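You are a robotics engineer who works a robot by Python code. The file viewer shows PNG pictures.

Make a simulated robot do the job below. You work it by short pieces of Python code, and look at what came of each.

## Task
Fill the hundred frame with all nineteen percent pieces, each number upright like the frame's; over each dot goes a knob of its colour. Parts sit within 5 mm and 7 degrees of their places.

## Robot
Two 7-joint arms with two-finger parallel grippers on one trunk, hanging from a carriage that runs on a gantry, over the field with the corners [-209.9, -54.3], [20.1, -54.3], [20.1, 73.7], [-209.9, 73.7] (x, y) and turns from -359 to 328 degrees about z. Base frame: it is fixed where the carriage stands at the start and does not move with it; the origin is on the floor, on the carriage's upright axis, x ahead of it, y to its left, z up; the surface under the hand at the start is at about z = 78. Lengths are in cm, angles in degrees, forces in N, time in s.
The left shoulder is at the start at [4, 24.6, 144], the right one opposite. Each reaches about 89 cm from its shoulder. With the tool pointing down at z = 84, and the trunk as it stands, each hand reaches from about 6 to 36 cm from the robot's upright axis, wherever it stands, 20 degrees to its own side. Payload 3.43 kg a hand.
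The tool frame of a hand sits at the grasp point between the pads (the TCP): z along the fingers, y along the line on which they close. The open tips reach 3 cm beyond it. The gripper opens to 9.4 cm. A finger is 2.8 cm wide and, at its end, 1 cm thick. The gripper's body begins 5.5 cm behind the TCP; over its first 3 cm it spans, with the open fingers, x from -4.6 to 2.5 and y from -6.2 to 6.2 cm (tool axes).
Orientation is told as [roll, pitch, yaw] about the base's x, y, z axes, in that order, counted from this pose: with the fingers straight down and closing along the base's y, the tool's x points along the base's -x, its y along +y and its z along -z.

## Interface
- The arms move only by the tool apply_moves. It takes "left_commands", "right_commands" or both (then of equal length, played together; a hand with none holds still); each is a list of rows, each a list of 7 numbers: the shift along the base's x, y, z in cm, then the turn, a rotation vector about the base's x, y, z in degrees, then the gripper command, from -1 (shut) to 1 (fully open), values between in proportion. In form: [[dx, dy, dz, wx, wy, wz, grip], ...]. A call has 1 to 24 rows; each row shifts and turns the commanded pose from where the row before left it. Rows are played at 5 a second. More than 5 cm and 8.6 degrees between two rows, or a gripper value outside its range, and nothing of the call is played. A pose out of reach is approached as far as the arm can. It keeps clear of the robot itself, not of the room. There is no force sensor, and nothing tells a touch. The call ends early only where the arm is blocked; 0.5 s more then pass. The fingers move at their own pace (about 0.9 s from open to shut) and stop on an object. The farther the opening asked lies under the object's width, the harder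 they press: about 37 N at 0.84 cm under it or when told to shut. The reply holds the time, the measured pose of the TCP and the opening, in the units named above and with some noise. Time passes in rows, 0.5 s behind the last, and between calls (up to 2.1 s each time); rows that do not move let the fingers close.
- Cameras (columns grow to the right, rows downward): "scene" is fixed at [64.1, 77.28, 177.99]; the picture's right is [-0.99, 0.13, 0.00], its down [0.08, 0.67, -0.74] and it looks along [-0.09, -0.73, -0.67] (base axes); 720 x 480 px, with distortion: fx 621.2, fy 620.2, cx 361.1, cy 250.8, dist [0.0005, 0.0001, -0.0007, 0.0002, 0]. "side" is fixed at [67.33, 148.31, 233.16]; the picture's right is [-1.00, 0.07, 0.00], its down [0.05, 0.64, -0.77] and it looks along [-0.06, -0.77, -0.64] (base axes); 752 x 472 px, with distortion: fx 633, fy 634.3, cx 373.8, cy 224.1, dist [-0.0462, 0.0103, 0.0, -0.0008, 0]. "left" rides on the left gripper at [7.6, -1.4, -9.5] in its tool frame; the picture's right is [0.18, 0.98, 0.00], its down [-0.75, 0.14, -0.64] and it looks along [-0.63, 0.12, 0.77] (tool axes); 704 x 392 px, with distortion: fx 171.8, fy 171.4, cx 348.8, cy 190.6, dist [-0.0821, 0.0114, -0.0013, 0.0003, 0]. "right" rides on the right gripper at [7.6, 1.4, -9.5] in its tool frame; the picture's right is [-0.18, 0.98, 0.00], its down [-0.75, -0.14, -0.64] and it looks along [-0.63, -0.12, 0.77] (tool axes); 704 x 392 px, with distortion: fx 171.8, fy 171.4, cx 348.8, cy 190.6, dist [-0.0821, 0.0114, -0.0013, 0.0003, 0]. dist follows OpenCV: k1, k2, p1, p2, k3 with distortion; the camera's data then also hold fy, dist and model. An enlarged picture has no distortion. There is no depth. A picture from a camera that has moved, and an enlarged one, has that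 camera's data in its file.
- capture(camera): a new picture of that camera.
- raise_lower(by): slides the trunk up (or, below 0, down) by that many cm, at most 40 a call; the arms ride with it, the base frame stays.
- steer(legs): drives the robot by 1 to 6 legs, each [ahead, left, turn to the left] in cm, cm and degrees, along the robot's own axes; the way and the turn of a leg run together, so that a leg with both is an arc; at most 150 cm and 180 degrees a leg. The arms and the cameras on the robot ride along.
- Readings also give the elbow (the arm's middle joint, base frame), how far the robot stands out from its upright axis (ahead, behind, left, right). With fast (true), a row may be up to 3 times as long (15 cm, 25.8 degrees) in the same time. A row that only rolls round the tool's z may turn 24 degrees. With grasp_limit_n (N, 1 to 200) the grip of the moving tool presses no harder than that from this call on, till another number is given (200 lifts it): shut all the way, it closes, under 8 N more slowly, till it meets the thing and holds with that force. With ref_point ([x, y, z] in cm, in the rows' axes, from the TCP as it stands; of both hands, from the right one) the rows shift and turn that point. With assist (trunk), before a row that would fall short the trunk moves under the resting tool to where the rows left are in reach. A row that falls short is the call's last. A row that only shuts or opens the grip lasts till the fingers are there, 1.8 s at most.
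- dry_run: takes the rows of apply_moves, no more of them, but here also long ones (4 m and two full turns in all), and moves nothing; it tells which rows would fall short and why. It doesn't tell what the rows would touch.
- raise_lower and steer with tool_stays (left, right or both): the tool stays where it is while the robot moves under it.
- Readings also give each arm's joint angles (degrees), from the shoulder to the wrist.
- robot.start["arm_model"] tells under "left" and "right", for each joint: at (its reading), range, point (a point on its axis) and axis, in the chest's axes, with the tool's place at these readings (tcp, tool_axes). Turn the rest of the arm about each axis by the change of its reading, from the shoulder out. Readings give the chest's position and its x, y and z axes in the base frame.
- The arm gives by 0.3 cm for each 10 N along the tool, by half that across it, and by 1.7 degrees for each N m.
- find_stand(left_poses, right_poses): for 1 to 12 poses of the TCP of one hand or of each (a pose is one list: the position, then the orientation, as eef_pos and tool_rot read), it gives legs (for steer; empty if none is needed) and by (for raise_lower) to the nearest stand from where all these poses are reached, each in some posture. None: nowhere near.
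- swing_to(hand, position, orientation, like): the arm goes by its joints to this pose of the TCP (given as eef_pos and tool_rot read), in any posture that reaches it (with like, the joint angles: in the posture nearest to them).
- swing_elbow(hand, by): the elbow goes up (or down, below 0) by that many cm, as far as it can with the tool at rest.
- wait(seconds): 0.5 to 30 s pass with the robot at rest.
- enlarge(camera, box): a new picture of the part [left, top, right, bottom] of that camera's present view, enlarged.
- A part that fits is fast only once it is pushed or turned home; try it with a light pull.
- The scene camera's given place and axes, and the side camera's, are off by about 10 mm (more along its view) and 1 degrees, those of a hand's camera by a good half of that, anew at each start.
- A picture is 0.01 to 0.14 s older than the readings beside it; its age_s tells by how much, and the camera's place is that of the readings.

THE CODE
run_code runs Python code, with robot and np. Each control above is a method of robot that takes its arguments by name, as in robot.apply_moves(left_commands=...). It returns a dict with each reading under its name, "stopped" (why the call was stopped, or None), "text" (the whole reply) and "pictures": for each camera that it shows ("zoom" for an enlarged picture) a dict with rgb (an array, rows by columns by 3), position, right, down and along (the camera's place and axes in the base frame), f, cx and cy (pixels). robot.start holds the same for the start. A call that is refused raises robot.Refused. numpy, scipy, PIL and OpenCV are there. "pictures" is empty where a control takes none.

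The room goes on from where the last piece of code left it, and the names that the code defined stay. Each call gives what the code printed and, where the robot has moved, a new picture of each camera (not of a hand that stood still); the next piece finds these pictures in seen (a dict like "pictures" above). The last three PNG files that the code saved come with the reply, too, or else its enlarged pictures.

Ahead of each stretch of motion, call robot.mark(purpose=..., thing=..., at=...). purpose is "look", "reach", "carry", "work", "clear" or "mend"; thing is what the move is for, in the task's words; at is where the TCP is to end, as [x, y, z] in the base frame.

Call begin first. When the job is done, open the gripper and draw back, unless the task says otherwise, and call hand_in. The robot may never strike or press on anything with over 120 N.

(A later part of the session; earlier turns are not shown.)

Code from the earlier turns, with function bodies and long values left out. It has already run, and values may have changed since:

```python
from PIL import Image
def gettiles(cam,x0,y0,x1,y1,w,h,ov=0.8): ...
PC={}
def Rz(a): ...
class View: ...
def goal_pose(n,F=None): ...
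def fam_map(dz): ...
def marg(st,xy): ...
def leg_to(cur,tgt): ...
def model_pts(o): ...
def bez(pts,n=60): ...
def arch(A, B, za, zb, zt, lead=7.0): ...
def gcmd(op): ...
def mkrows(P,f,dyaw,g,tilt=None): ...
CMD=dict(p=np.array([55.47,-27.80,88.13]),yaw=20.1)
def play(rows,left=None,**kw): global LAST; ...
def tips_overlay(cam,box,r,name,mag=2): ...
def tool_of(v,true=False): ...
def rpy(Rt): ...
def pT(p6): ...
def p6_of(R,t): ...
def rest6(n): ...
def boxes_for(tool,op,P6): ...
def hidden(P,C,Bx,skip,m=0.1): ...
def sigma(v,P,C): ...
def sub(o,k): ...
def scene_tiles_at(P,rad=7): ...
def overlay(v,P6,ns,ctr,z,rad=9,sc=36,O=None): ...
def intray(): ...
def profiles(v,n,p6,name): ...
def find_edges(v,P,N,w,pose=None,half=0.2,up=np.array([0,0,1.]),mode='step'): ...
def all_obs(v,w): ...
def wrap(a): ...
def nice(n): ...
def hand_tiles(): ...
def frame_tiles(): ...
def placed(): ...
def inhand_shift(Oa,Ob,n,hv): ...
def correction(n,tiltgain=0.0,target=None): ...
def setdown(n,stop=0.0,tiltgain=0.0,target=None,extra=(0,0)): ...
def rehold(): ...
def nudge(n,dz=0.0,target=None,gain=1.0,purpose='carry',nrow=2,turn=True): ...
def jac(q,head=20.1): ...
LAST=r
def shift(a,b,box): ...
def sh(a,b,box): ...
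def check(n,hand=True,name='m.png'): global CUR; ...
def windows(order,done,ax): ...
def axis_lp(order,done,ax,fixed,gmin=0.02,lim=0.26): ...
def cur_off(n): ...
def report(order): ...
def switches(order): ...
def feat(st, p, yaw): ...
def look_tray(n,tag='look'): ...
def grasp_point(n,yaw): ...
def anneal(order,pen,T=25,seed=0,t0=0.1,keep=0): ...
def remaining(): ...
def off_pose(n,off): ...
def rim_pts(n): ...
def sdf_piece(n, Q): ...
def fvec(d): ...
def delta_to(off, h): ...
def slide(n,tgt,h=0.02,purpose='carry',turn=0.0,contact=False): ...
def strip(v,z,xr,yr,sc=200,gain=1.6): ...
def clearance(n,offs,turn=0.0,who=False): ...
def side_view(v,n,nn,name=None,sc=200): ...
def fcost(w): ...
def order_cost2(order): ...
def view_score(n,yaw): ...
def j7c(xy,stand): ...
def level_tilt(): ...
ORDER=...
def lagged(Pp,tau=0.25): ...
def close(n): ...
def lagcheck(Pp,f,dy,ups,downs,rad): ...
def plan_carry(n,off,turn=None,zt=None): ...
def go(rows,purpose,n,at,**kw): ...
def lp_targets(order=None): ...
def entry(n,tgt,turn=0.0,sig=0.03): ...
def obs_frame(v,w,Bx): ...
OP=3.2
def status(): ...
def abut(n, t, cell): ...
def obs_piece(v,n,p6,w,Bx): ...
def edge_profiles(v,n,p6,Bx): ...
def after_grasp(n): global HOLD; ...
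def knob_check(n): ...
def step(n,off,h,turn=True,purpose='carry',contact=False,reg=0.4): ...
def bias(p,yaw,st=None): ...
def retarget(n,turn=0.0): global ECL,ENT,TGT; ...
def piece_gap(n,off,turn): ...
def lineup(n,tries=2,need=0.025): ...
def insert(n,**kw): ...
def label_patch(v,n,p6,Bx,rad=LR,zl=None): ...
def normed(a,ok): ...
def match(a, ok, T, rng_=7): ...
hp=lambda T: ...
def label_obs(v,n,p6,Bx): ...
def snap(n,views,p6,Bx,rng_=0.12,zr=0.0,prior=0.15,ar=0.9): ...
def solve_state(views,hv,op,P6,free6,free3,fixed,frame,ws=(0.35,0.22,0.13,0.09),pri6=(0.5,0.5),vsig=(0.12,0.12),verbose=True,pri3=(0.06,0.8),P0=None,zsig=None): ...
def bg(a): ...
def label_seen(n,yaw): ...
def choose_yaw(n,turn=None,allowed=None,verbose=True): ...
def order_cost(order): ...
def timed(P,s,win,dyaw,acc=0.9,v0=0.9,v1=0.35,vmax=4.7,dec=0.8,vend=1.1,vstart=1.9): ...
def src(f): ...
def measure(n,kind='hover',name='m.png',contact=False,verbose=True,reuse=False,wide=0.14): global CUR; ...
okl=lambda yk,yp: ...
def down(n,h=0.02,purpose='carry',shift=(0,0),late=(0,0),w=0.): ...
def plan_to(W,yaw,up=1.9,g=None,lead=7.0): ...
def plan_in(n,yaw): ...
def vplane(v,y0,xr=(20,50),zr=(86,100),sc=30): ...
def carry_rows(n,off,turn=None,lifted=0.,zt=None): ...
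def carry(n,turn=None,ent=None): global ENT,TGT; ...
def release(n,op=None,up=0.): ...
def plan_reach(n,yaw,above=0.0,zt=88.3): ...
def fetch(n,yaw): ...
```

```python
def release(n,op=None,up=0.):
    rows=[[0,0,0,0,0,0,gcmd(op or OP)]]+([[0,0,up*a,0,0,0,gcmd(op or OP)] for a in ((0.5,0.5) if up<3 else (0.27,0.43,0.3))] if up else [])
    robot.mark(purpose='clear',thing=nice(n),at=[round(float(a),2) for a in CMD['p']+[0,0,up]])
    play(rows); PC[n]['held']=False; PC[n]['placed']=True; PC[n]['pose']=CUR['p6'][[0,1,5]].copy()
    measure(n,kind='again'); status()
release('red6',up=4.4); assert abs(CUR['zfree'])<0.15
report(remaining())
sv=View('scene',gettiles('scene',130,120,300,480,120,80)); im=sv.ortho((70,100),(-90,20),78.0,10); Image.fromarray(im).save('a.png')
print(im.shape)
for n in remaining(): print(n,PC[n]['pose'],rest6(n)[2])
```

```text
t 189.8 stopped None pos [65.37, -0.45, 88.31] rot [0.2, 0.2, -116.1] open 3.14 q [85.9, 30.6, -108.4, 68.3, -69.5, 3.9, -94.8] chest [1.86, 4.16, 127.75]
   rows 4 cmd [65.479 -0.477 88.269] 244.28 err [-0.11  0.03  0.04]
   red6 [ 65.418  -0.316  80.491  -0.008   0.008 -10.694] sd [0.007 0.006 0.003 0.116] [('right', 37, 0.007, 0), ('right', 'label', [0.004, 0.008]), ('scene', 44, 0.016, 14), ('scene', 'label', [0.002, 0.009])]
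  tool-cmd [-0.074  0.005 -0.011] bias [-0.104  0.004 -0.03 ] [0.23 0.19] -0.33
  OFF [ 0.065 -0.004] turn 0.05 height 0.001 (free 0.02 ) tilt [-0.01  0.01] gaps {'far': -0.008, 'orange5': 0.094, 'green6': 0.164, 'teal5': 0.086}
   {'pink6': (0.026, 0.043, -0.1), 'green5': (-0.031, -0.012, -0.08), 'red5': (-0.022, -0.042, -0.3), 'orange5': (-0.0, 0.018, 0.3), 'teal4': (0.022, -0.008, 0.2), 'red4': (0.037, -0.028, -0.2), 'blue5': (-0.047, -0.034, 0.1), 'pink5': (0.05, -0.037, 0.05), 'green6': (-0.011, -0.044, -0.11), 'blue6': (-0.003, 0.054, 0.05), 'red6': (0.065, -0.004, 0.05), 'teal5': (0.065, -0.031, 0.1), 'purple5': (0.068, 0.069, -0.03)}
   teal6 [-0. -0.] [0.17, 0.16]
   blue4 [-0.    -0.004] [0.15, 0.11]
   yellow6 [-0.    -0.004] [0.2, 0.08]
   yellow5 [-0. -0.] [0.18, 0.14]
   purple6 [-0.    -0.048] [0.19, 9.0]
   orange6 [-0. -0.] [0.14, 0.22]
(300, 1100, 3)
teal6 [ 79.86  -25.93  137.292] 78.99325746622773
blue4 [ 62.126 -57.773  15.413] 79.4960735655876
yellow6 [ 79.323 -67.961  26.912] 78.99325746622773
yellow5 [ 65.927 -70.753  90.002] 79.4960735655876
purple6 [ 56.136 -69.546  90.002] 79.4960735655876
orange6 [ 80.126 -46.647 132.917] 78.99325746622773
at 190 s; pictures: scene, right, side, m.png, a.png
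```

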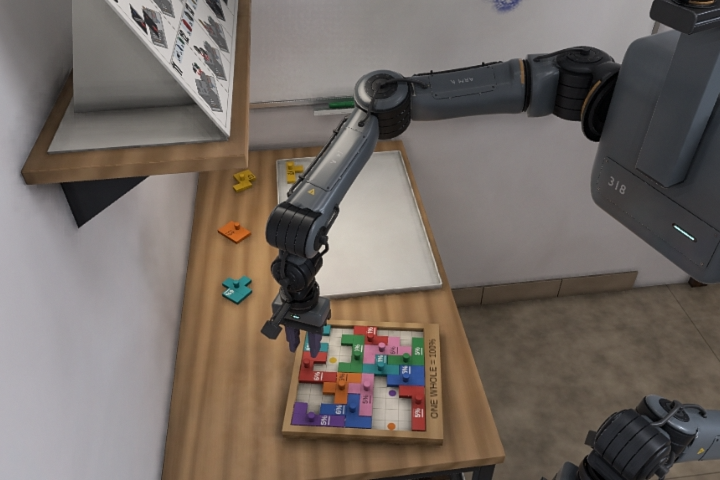

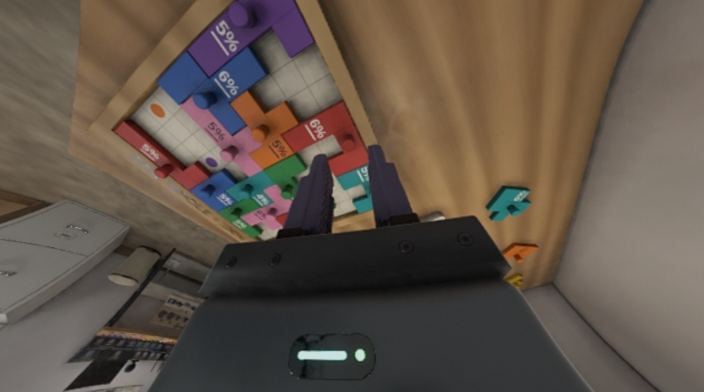

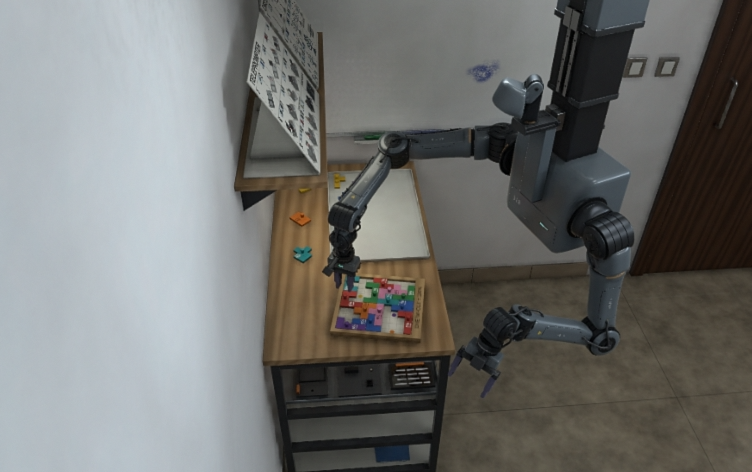

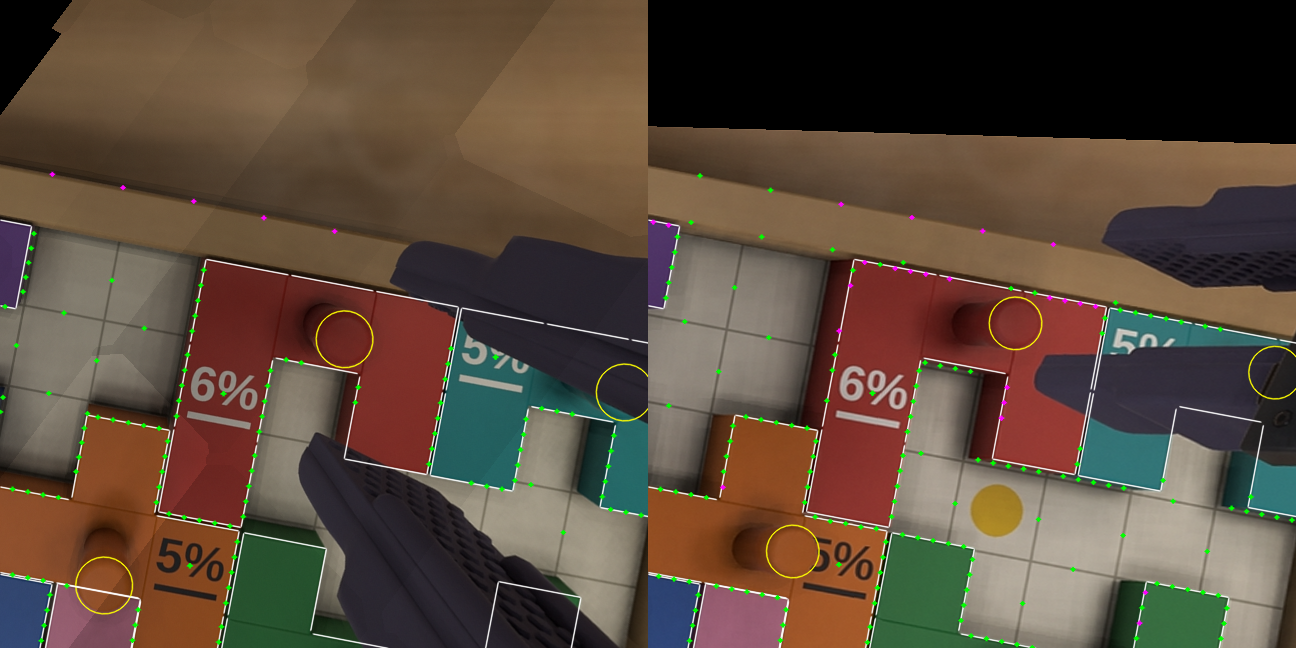

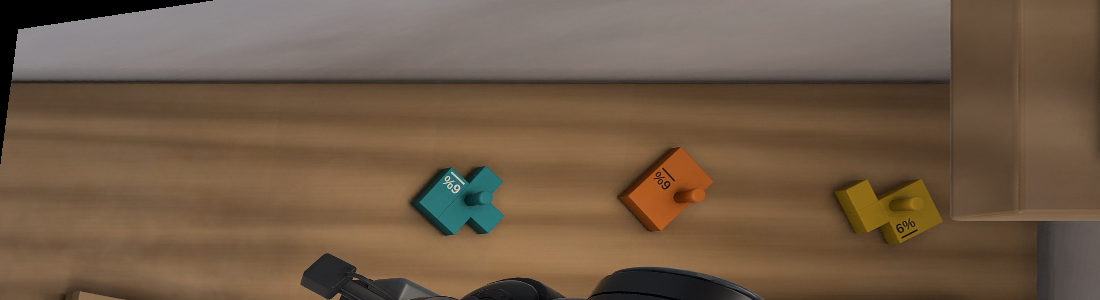

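```python
cur=np.array(LAST['robot x, y, heading'],float); tgt=np.array([12.,-14.5,35.]); leg=leg_to(cur,tgt); print(cur,leg)
exp=np.r_[tgt[:2]+Rz(tgt[2]-cur[2])[:2,:2]@(CMD['p'][:2]-cur[:2]),CMD['p'][2]]; print(exp)
robot.mark(purpose='reach',thing=nice('teal6'),at=[round(float(a),1) for a in exp])
r=robot.steer(legs=[leg]); LAST=r; print(r['text'])
```

```text
[ 1.67  4.2  19.9 ] [0.5483456352361777, -21.41842772347584, 15.100000000000001]
[74.824 -2.393 88.269]
clock: 194.3
left_eef_pos: [31.74, 38.08, 91.28]
left_tool_rot: [-11.0, -19.2, 60.9]
left_opening: 9.38
left_joint angles: [-8.4, 10.1, -8.4, 128.4, 21.0, -97.6, 24.6]
left_elbow: [-5.81, 25.05, 94.09]
right_eef_pos: [68.72, -1.3, 88.28]
right_tool_rot: [0.2, 0.1, -110.5]
right_opening: 3.14
right_joint angles: [85.9, 30.5, -108.4, 68.2, -69.5, 4.0, -94.9]
right_elbow: [53.66, -23.45, 124.45]
trunk travel left (down, up): [-43.1, 35.0]
robot x, y, heading: [5.36, -3.27, 25.8]
stands out: [67.2, 9.4, 36.2, 47.3]
chest position: [5.07, -2.9, 127.85]
chest axes: [[0.9021, 0.4316, 0.0], [-0.4316, 0.9021, 0.0], [0.0, 0.0, 1.0]]
stopped in leg 1: the robot was blocked (the scanner: something stands in the base's way); the commanded pose is now the measured one
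at 194 s; pictures: scene, right, left, side
```

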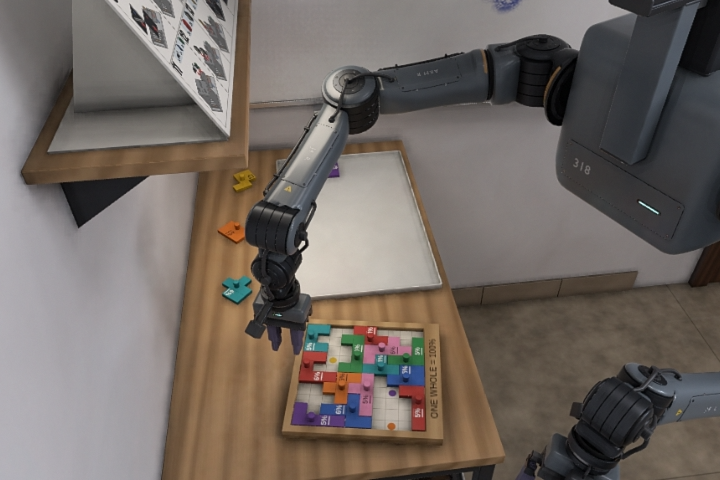

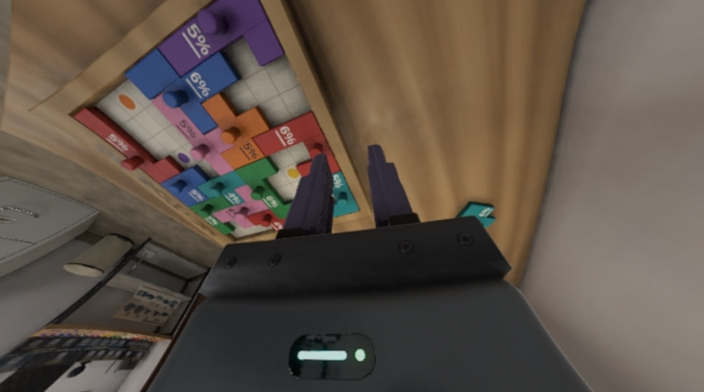

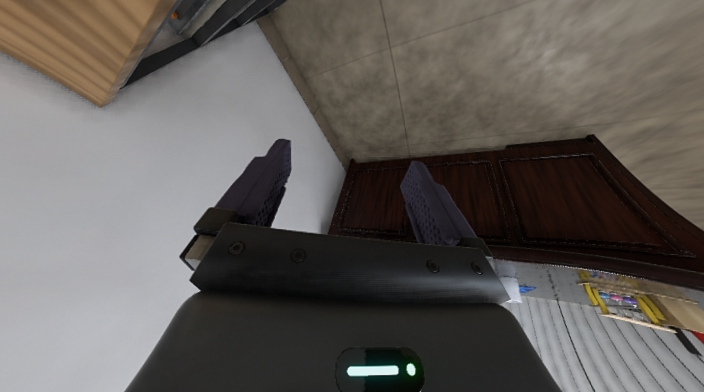

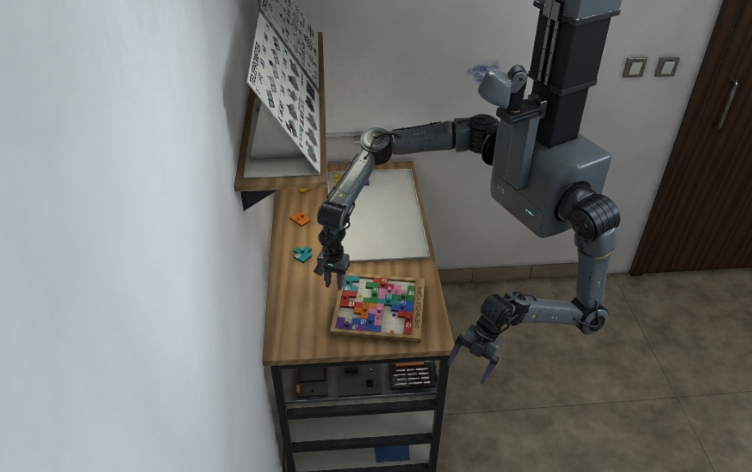

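```python
def P(n,yaw,z=None): return [float(PC[n]['pose'][0]),float(PC[n]['pose'][1]),float(z or rest6(n)[2]+3.4),0.,0.,float(wrap(yaw))]
def Gp(n,yaw): g=goal_pose(n); return [float(g[0]),float(g[1]),83.9,0.,0.,float(wrap(yaw))]
for nm,ps in dict(teal6=[P('teal6',230),Gp('teal6',82)],orange6=[P('orange6',230),Gp('orange6',86)],yellow6=[P('yellow6',60),Gp('yellow6',22)],yellow5=[P('yellow5',200),Gp('yellow5',100)],purple6=[P('purple6',200),Gp('purple6',100)],blue4=[P('blue4',120),Gp('blue4',94)]).items():
    r=robot.find_stand(right_poses=ps); print(nm,r['text'])
allp=[P('teal6',230),Gp('teal6',82),P('orange6',230),Gp('orange6',86),P('yellow6',60),Gp('yellow6',22),P('yellow5',200),Gp('yellow5',100),P('purple6',200),Gp('purple6',100)]
print(robot.find_stand(right_poses=allp)['text'])
z=robot.enlarge(camera='side',box=[300,0,752,300]); Image.fromarray(z['pictures']['zoom']['rgb']).save('a.png')
z=robot.enlarge(camera='side',box=[380,240,640,420]); Image.fromarray(z['pictures']['zoom']['rgb']).save('b.png')
print({k:v for k,v in robot.start.items() if k not in('pictures','arm_model','text')})
```

```text
teal6 legs: [[7.5, 0.0, 0.0]]
by: -10.0
orange6 legs: [[14.61, -4.05, 0.0]]
by: -10.0
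yellow6 legs: [[-1.77, -38.27, 0.0], [0.0, 0.0, 30.0]]
by: 0.0
yellow5 legs: [[-15.0, -30.0, 0.0], [0.0, 0.0, 15.0]]
by: 0.0
purple6 legs: [[14.61, -4.05, 0.0]]
by: -10.0
blue4 legs: []
by: -10.0
legs: [[-1.77, -38.27, 0.0], [0.0, 0.0, 60.0]]
by: 0.0
{'stopped': None, 'clock': 0.0, 'left_eef_pos': [38.98, -5.44, 105.49], 'left_tool_rot': [0.0, 0.0, 0.0], 'left_opening': 9.38, 'left_joint angles': [14.1, -7.2, -44.5, 99.4, 11.5, -114.9, 34.3], 'left_elbow': [14.74, 18.46, 112.08], 'right_eef_pos': [39.3, -48.19, 104.19], 'right_tool_rot': [-0.1, 0.0, 0.1], 'right_opening': 9.41, 'right_joint angles': [30.6, 72.0, -40.2, 96.8, -83.6, -16.4, 106.4], 'right_elbow': [12.52, -56.29, 134.65], 'trunk travel left (down, up)': [-59.3, 18.8], 'robot x, y, heading': [-0.35, -0.04, -0.3], 'stands out': [45.0, 9.4, 31.0, 63.5], 'chest position': [0.02, 0.03, 144.06], 'chest axes': [[1.0, 0.0, 0.0], [0.0, 1.0, 0.0], [0.0, 0.0, 1.0]]}
at 194 s; pictures: scene, side, a.png, b.png
```

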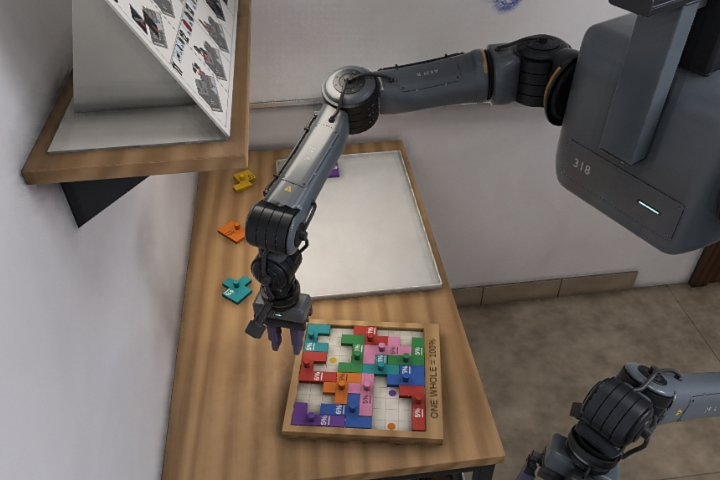

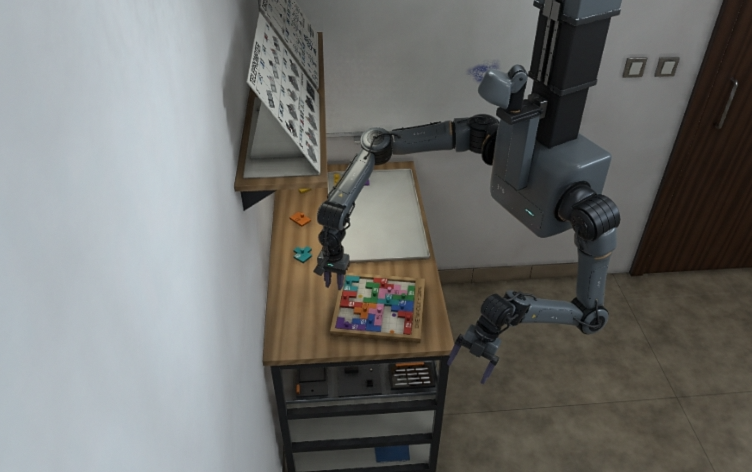

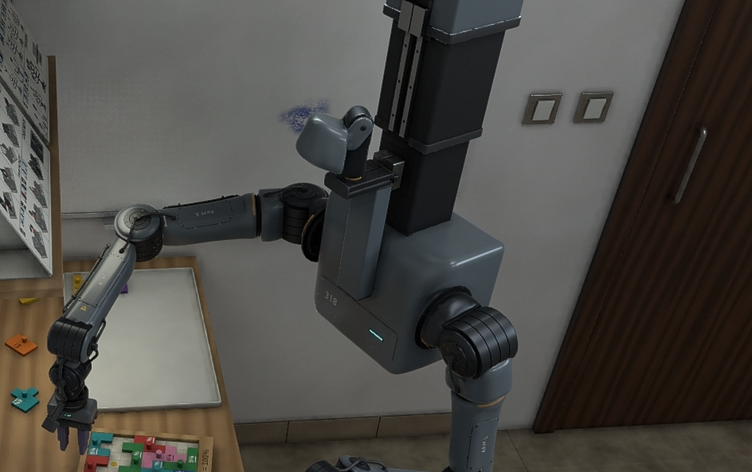

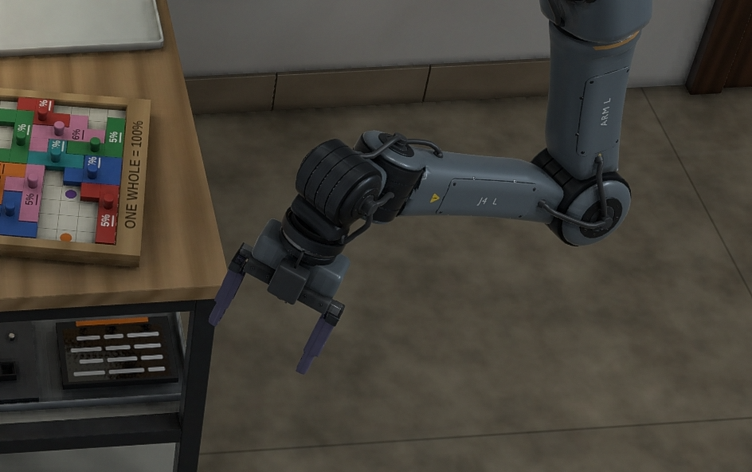

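```python
STP=(5.07,-2.9,25.6); STAND=1
rem=remaining(); pts=np.array([PC[n]['pose'][:2] for n in rem]+[goal_pose(n)[:2] for n in rem]); print(rem)
print('here',marg(np.array(STP),pts).round(1))
for n,yw in (('blue4',120),('purple6',205),('yellow5',205),('teal6',230)):
    p=np.array(P(n,yw)[:3]); c=np.array(LAST['right_eef_pos']); d=p-c
    print(n,robot.dry_run(right_commands=[[d[0],d[1],0,0,0,yw-249.5,0],[0,0,d[2],0,0,0,0]])['text'][:400])
rem=['teal6','yellow6','orange6']; pts=np.array([PC[n]['pose'][:2] for n in rem]+[goal_pose(n)[:2] for n in rem])
res=[]
for x in np.arange(-2,5.1,1):
    for y in np.arange(-34,0,1):
        for h in range(20,70,2):
            m=marg(np.array([x,y,h]),pts); res.append((round(float(m.min()),1),float(x),int(y),h,m.round(0).tolist()))
res.sort(reverse=True)
for x in (0,2,4,5):
    for r in [r for r in res if r[1]==x][:3]: print(r)
print(LAST['right_eef_pos'],LAST['right_tool_rot'])
```

```text
['teal6', 'blue4', 'yellow6', 'yellow5', 'purple6', 'orange6']
here [17.6 32.   0.   0.2 37.1  1.4 22.8 21.3 22.3 20.3 22.8 23. ]
blue4 every row is in reach
purple6 every row is in reach
yellow5 right hand would fall short: row 2 (row 2: joint 3 at its end (1 is at the shoulder); short by 2.6 cm and 0.0 degrees; the last pose is in reach with the trunk moved by -5.0 cm; with assist the robot looks for a place from which the rows are in reach)
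teal6 every row is in reach
(10.8, 0.0, -30, 60, [22.0, 13.0, 31.0, 11.0, 23.0, 17.0])
(10.3, 0.0, -29, 58, [23.0, 14.0, 27.0, 10.0, 22.0, 17.0])
(10.0, 0.0, -28, 56, [22.0, 11.0, 25.0, 10.0, 22.0, 17.0])
(19.4, 2.0, -27, 56, [22.0, 21.0, 30.0, 19.0, 23.0, 21.0])
(19.1, 2.0, -28, 58, [21.0, 20.0, 34.0, 19.0, 22.0, 21.0])
(18.4, 2.0, -26, 54, [22.0, 18.0, 26.0, 19.0, 23.0, 21.0])
(21.9, 4.0, -25, 54, [22.0, 26.0, 33.0, 22.0, 23.0, 22.0])
(21.8, 4.0, -24, 52, [23.0, 23.0, 29.0, 22.0, 24.0, 22.0])
(21.6, 4.0, -26, 54, [22.0, 29.0, 32.0, 22.0, 24.0, 22.0])
(22.1, 5.0, -23, 52, [22.0, 25.0, 33.0, 22.0, 23.0, 22.0])
(22.0, 5.0, -24, 52, [22.0, 29.0, 32.0, 22.0, 23.0, 22.0])
(21.9, 5.0, -22, 50, [22.0, 22.0, 29.0, 22.0, 23.0, 22.0])
[68.72, -1.3, 88.28] [0.2, 0.1, -110.5]
at 194 s; pictures: scene, side
```

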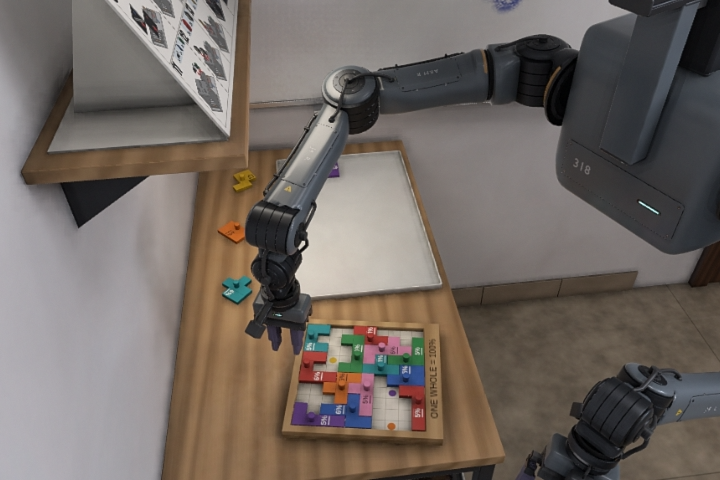

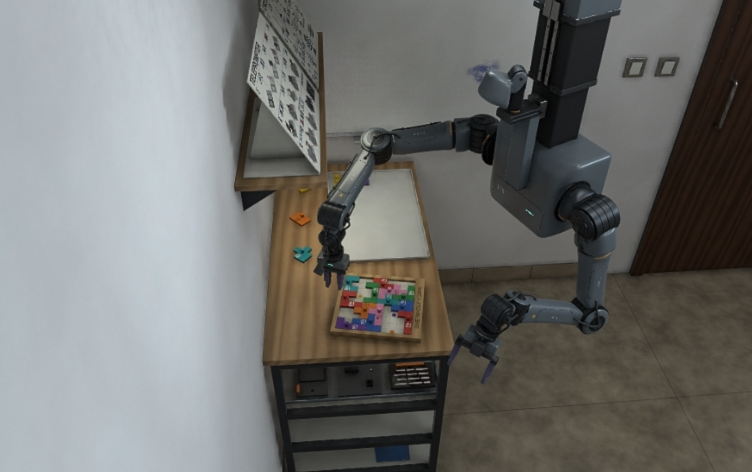

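```python
CMD['p']=np.array(LAST['right_eef_pos'],float); CMD['yaw']=360+LAST['right_tool_rot'][2]
measure('red6'); status()
ORDER[:]=[n for n in ORDER if PC[n].get('placed')]+['teal6','blue4','purple6','yellow5','yellow6','orange6']; report(remaining())
choose_yaw('teal6'); choose_yaw('blue4'); choose_yaw('purple6',allowed=okl)
```

```text
red6 [ 65.422  -0.32   80.491  -0.01    0.006 -10.675] sd [0.006 0.006 0.003 0.106] [('right', 42, 0.004, 0), ('right', 'label', [0.008, 0.007]), ('scene', 45, 0.011, 6), ('scene', 'label', [-0.002, 0.012])]
  tool-cmd [ 0.01  -0.107 -0.054] bias [ 0.03  -0.003 -0.019] [0.22 0.18] -0.08
  OFF [ 0.07  -0.006] turn 0.07 height 0.001 (free 0.02 ) tilt [-0.01  0.01] gaps {'far': -0.014, 'orange5': 0.097, 'green6': 0.164, 'teal5': 0.086}
   {'pink6': (0.026, 0.042, -0.1), 'green5': (-0.031, -0.014, -0.08), 'red5': (-0.022, -0.042, -0.33), 'orange5': (-0.0, 0.017, 0.31), 'teal4': (0.022, -0.009, 0.2), 'red4': (0.036, -0.028, -0.19), 'blue5': (-0.048, -0.036, 0.13), 'pink5': (0.048, -0.038, 0.06), 'green6': (-0.013, -0.041, -0.11), 'blue6': (-0.005, 0.055, 0.07), 'red6': (0.07, -0.006, 0.07), 'teal5': (0.07, -0.032, 0.1), 'purple5': (0.067, 0.071, -0.0)}
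   teal6 [-0. -0.] [0.17, 0.16]
   blue4 [-0.    -0.006] [0.15, 0.11]
   purple6 [-0.    -0.049] [0.19, 9.0]
   yellow5 [-0. -0.] [0.18, 0.14]
   yellow6 [-0.    -0.001] [0.2, 0.08]
   orange6 [-0. -0.] [0.14, 0.22]
c 116 163 [(178, 30, 0.012, 0.6, 0.0), (193, 45, 0.014, 0.7, 0.0), (208, 60, 0.015, 0.8, 0.0), (253, 105, 0.016, 0.8, 0.0), (223, 75, 0.016, 0.9, 0.0), (238, 90, 0.016, 0.9, 0.0)]
c 96 165 [(161, 135, 0.013, 0.5, 0.0), (146, 120, 0.014, 0.7, 0.0), (131, 105, 0.014, 0.8, 0.0), (176, 150, 0.012, 0.4, 0.0), (116, 90, 0.015, 0.9, 0.1), (101, 75, 0.017, 0.9, 0.0), (191, 165, 0.016, 0.2, 0.0), (71, 45, 0.021, 0.7, 0.0)]
c 88 188 [(221, 120, 0.017, 0.0, 0.7), (206, 105, 0.018, 0.0, 0.8), (191, 90, 0.019, 0.0, 0.9)]
at 194 s; pictures: m.png
```

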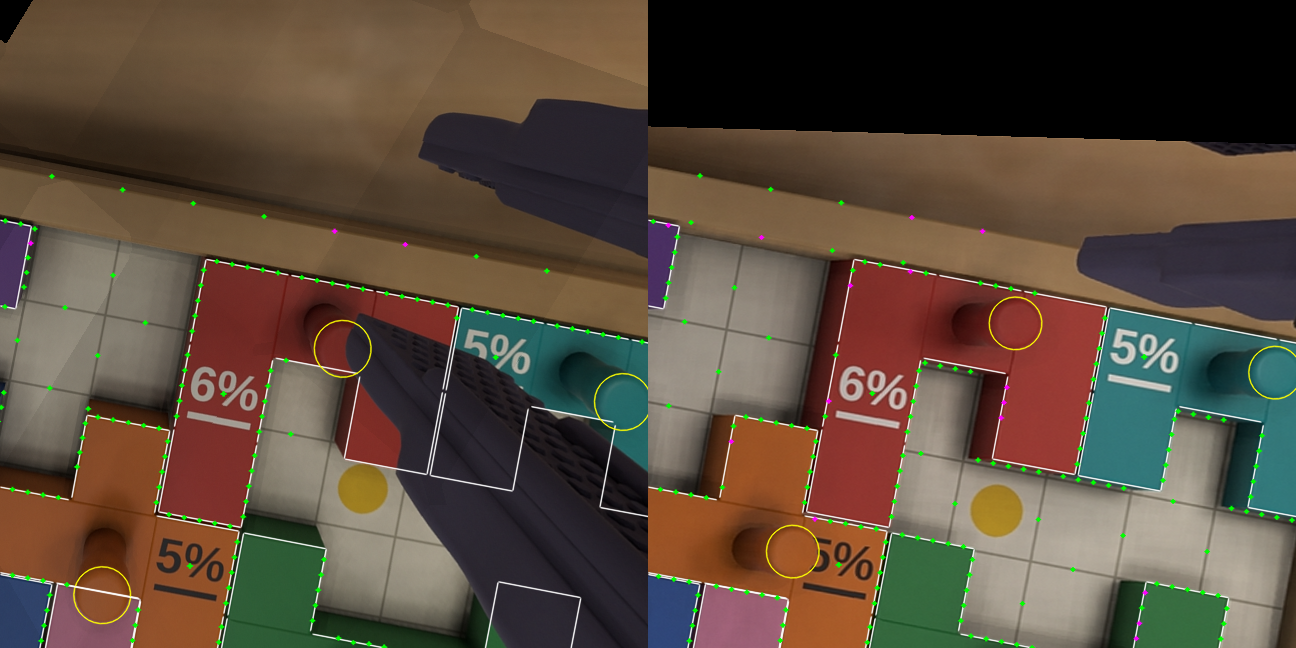

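```python
n='teal6'; rows,B=plan_reach(n,238.,zt=88.3); rows[1][3]-=0.15; rows[1][4]-=0.05
go(rows,'reach',n,B); knob_check(n); close(n)
```

```text
rows 12 lag [0.15]
t 197.2 stopped None pos [79.93, -25.9, 82.4] rot [0.3, -0.1, -121.7] open 3.14 q [76.5, 34.6, -119.1, 27.0, -60.7, 25.7, -120.4] chest [5.08, -2.91, 127.85]
   rows 12 cmd [ 79.852 -25.866  82.436] 238.0 err [ 0.08 -0.03 -0.04]
  knob in the tool [ 0.043 -0.061  3.406] edge points 33
t 198.7 stopped None pos [79.93, -25.89, 82.37] rot [0.2, 0.0, -122.1] open 1.25 q [76.5, 34.5, -119.1, 26.9, -60.8, 25.7, -120.1] chest [5.07, -2.9, 127.85]
   rows 1 cmd [ 79.852 -25.866  82.436] 238.0 err [ 0.08 -0.02 -0.07]
   teal6 [ 79.863 -25.926  78.993  -0.007   0.002 137.318] sd [0.009 0.008 0.003 0.167] [('right', 27, 0.003, 0), ('right', 'label', [-0.001, 0.003]), ('scene', 35, 0.024, 12), ('scene', 'label', [0.001, -0.003])]
  moved by grasp [0.003 0.005 0.026] in hand [ 0.024 -0.047  3.366] tool-cmd [ 0.029 -0.096 -0.077] [ 0.204 -0.048] -0.07 ref pts 0
at 199 s; pictures: scene, right, side, g.png
```

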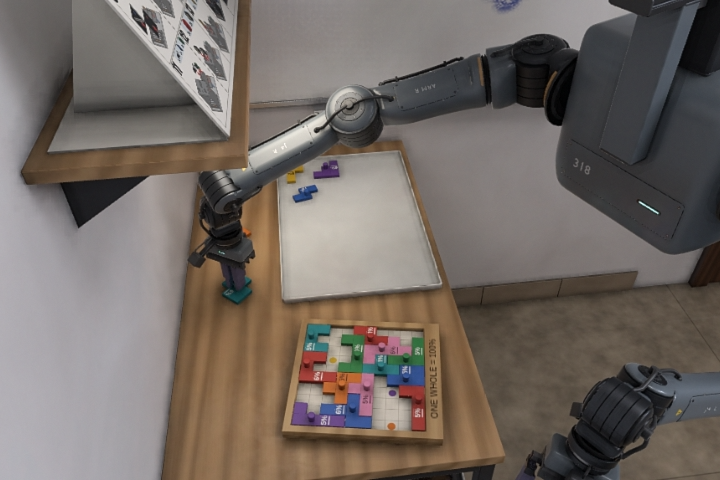

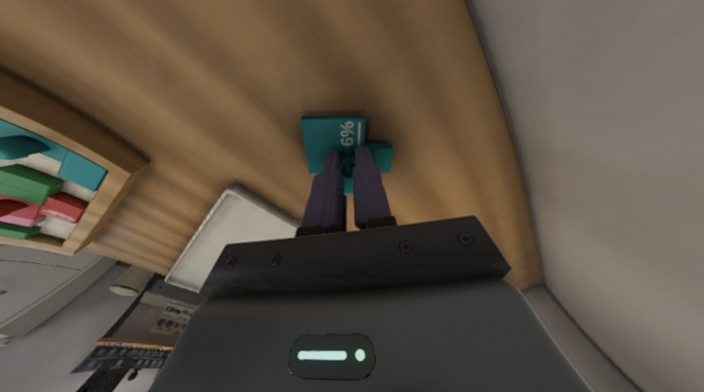

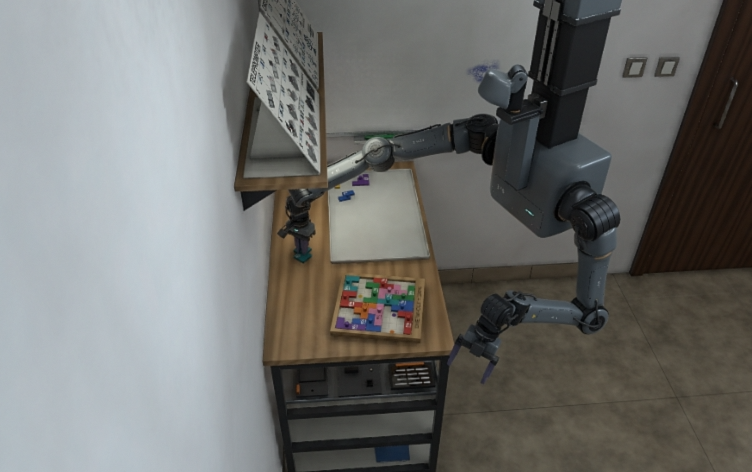

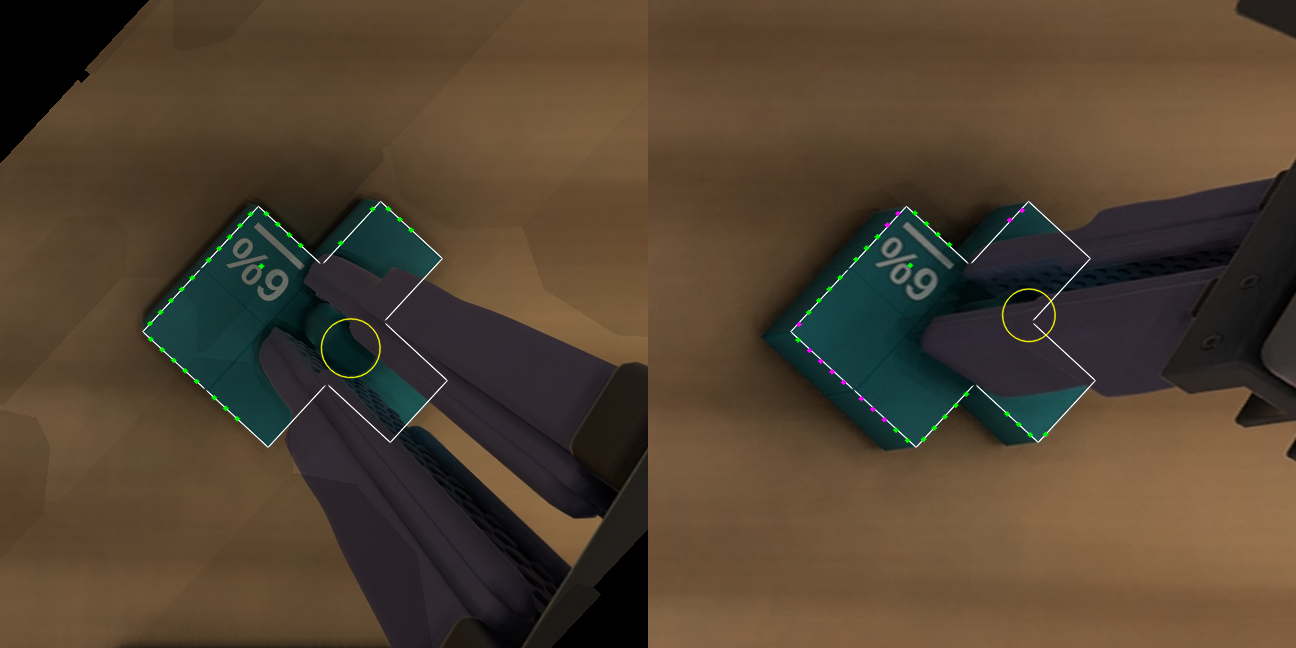

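```python
carry('teal6')
```

```text
rows 25 lag [0.   0.08 0.26]
rows 22 lag [0.29]
t 199.7 stopped None pos [79.89, -25.92, 86.44] rot [0.3, 0.0, -122.1] open 1.25 q [82.2, 40.2, -115.7, 36.9, -65.4, 19.9, -119.8] chest [5.09, -2.91, 127.85]
   rows 3 cmd [ 79.852 -25.866  86.436] 238.0 err [ 0.04 -0.05  0.  ]
t 204.4 stopped None pos [64.49, 7.48, 85.52] rot [0.3, -0.1, 90.0] open 1.25 q [83.3, 18.2, -109.9, 63.1, -67.4, 4.4, 72.4] chest [5.06, -2.89, 127.85]
   rows 22 cmd [64.366  7.429 85.604] 89.93 err [ 0.12  0.05 -0.08]
   teal6 [ 64.289   7.3    82.143   0.138   0.309 -10.762] sd [0.006 0.008 0.009 0.124] [('right', 27, 0.005, 0), ('right', 'label', [0.0, 0.001]), ('scene', 36, 0.012, 4)]
  no number seen of ['teal5']
  slip in hand [ 0.001 -0.005 -0.001 -0.003  0.05  -0.091]
  tool-cmd [-0.098 -0.11  -0.093] bias [-0.054 -0.148 -0.048] [ 0.46 -0.18] 0.01
  OFF [-0.068  0.069] turn -0.01 height 1.652 (free 1.69 ) tilt [0.14 0.31] gaps {'far': 0.127, 'orange5': -0.015, 'blue6': -0.001, 'red6': 0.131, 'purple5': 0.062}
target [-0. -0.] entry [0.   0.04] p 0.914 clear 0.052
at 204 s; pictures: scene, right, side, m.png
```

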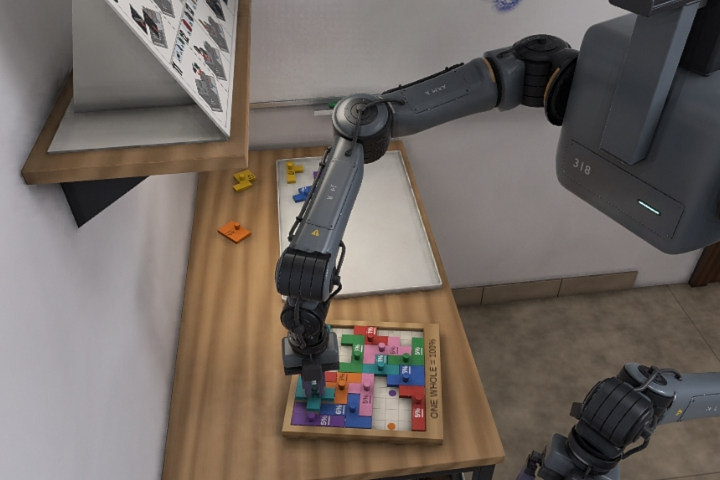

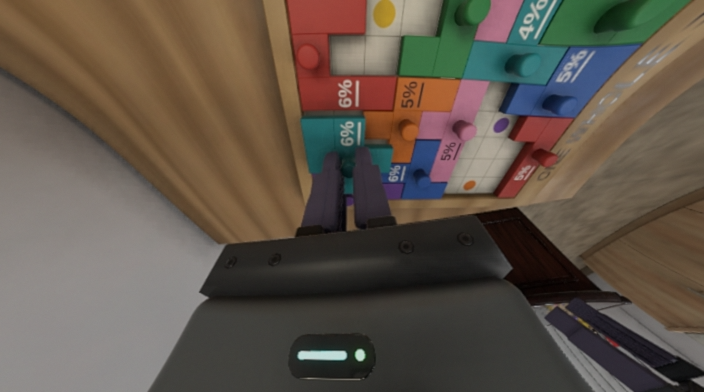

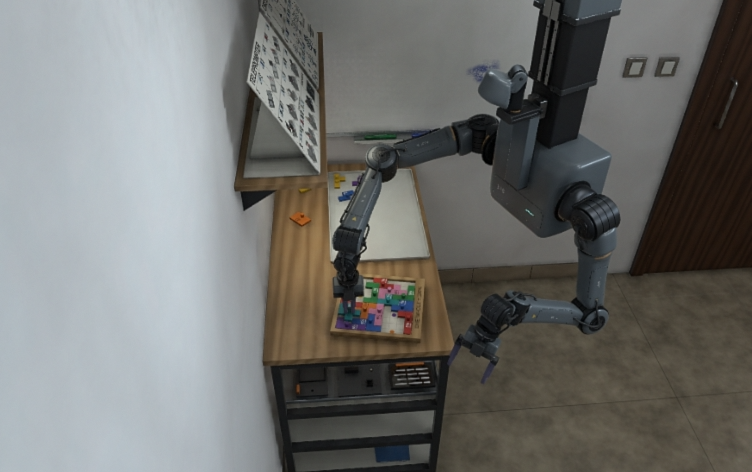

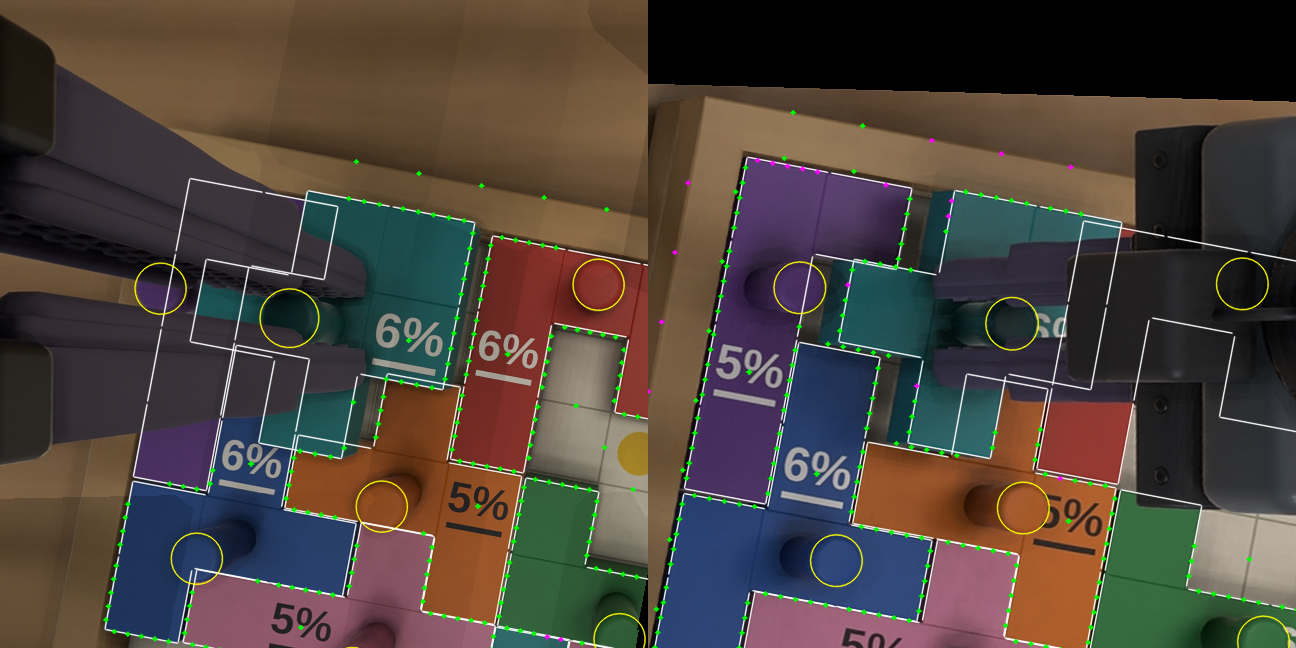

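```python
step('teal6',np.array([0.0,0.035]),1.16,reg=0.); retarget('teal6')
```

```text
step [ 0.06  -0.046 -0.492] 0.0
t 205.2 stopped None pos [64.29, 7.3, 85.08] rot [0.4, -0.2, 90.0] open 1.25 q [82.8, 18.0, -110.0, 62.6, -67.0, 4.3, 72.1] chest [5.07, -2.9, 127.85]
   rows 3 cmd [64.426  7.382 85.112] 89.93 err [-0.14 -0.08 -0.03]
   teal6 [ 64.278   7.216  81.629   0.154   0.367 -10.682] sd [0.006 0.007 0.009 0.131] [('right', 27, 0.005, 0), ('right', 'label', [0.0, 0.001]), ('scene', 34, 0.012, 3)]
  no number seen of ['teal5']
  slip in hand [-0.001  0.     0.001  0.056  0.043  0.019]
  tool-cmd [-0.165 -0.145 -0.117] bias [-0.086 -0.118 -0.081] [ 0.49 -0.15] 0.07
  OFF [-0.061 -0.016] turn 0.07 height 1.139 (free 1.14 ) tilt [0.15 0.37] gaps {'far': 0.117, 'orange5': -0.008, 'blue6': 0.002, 'red6': 0.052, 'purple5': 0.143}
target [-0. -0.] entry [0.01 0.04] p 0.9 clear 0.05
at 205 s; pictures: scene, right, side, m.png
```

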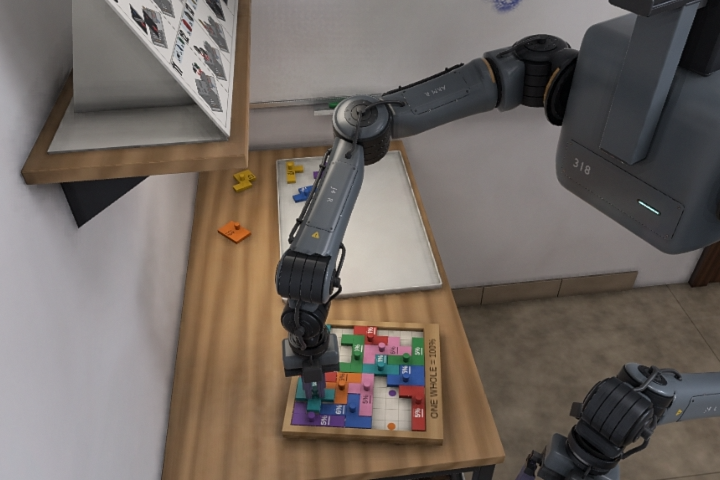

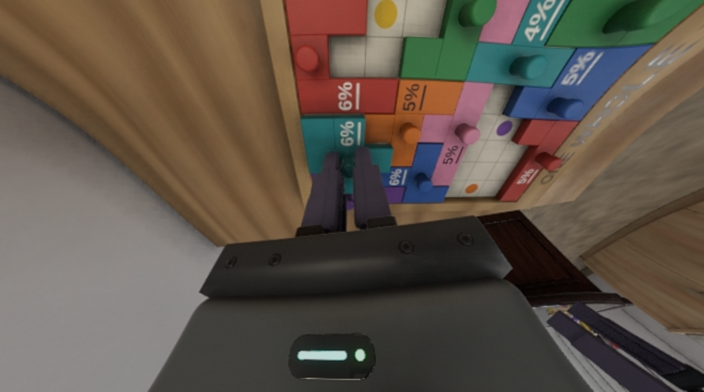

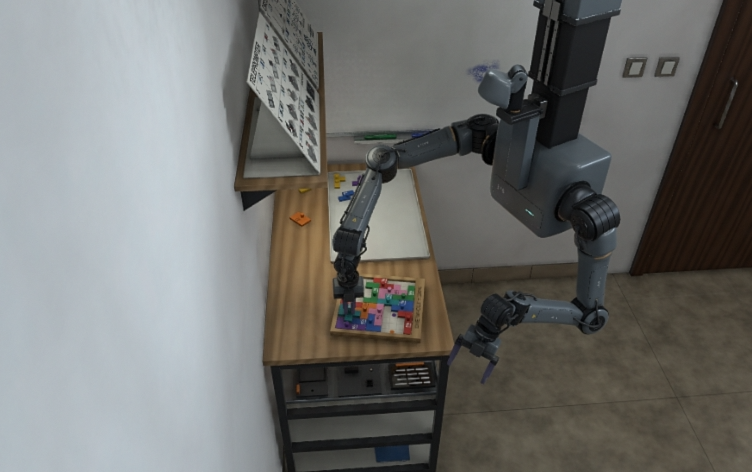

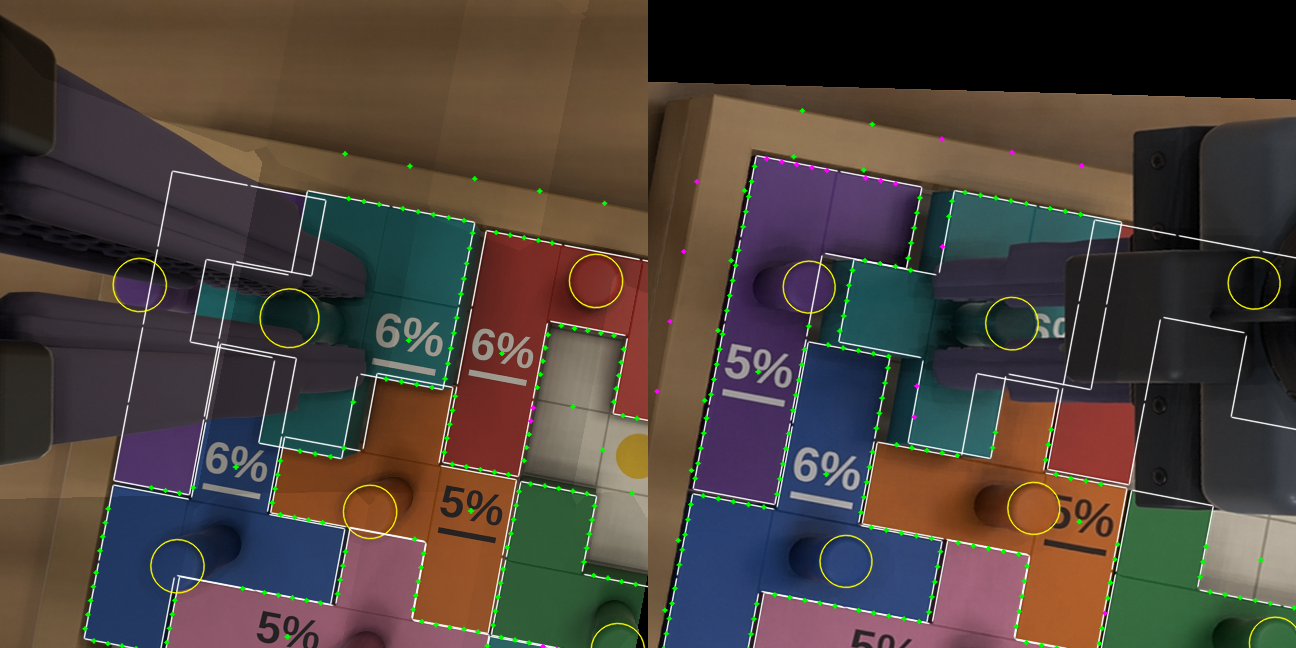

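```python
def dip(n,shift,h=0.76,w=0.):
    dz=h-CUR['h']; s=fvec(shift)
    rows=[[*map(float,s*a),float(dz*b),0,0,float(w*a),-1] for a,b in ((1,0.1),(0,0.3),(0,0.3),(0,0.3))]
    go(rows,'carry',n,CMD['p']+[*s,dz]); measure(n,contact=True)
def seat(n,late=(0,0),h=0.01):
    dz=h-CUR['h']; l=fvec(late)
    rows=[[*map(float,l*c),float(dz*b),0,0,0,-1] for b,c in ((0.4,0.2),(0.4,0.5),(0.2,0.3))]
    go(rows,'carry',n,CMD['p']+[*l,dz]); measure(n,contact=True); status()
dip('teal6',(0.055,0.04))
```

```text
t 206.4 stopped None pos [64.56, 7.31, 84.64] rot [0.3, -0.2, 90.0] open 1.25 q [82.4, 17.8, -110.2, 61.9, -66.7, 4.3, 71.7] chest [5.07, -2.9, 127.85]
   rows 4 cmd [64.488  7.411 84.733] 89.93 err [ 0.07 -0.1  -0.09]
   teal6 [ 64.367   7.189  81.27    0.155   0.325 -10.653] sd [0.006 0.007 0.009 0.124] [('right', 27, 0.004, 0), ('right', 'label', [0.003, 0.0]), ('scene', 18, 0.003, 1)]
  no number seen of ['teal5']
  slip in hand [-0.007  0.002  0.002 -0.004 -0.009  0.052]
  tool-cmd [-0.134 -0.202 -0.102] bias [-0.135 -0.139 -0.1  ] [ 0.47 -0.16] 0.06
  OFF [ 0.031 -0.027] turn 0.09 height 0.779 (free 0.78 ) tilt [0.15 0.33] gaps {'far': 0.024, 'orange5': -0.008, 'blue6': 0.092, 'red6': 0.04, 'purple5': 0.091}
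at 206 s; pictures: scene, right, side, m.png
```

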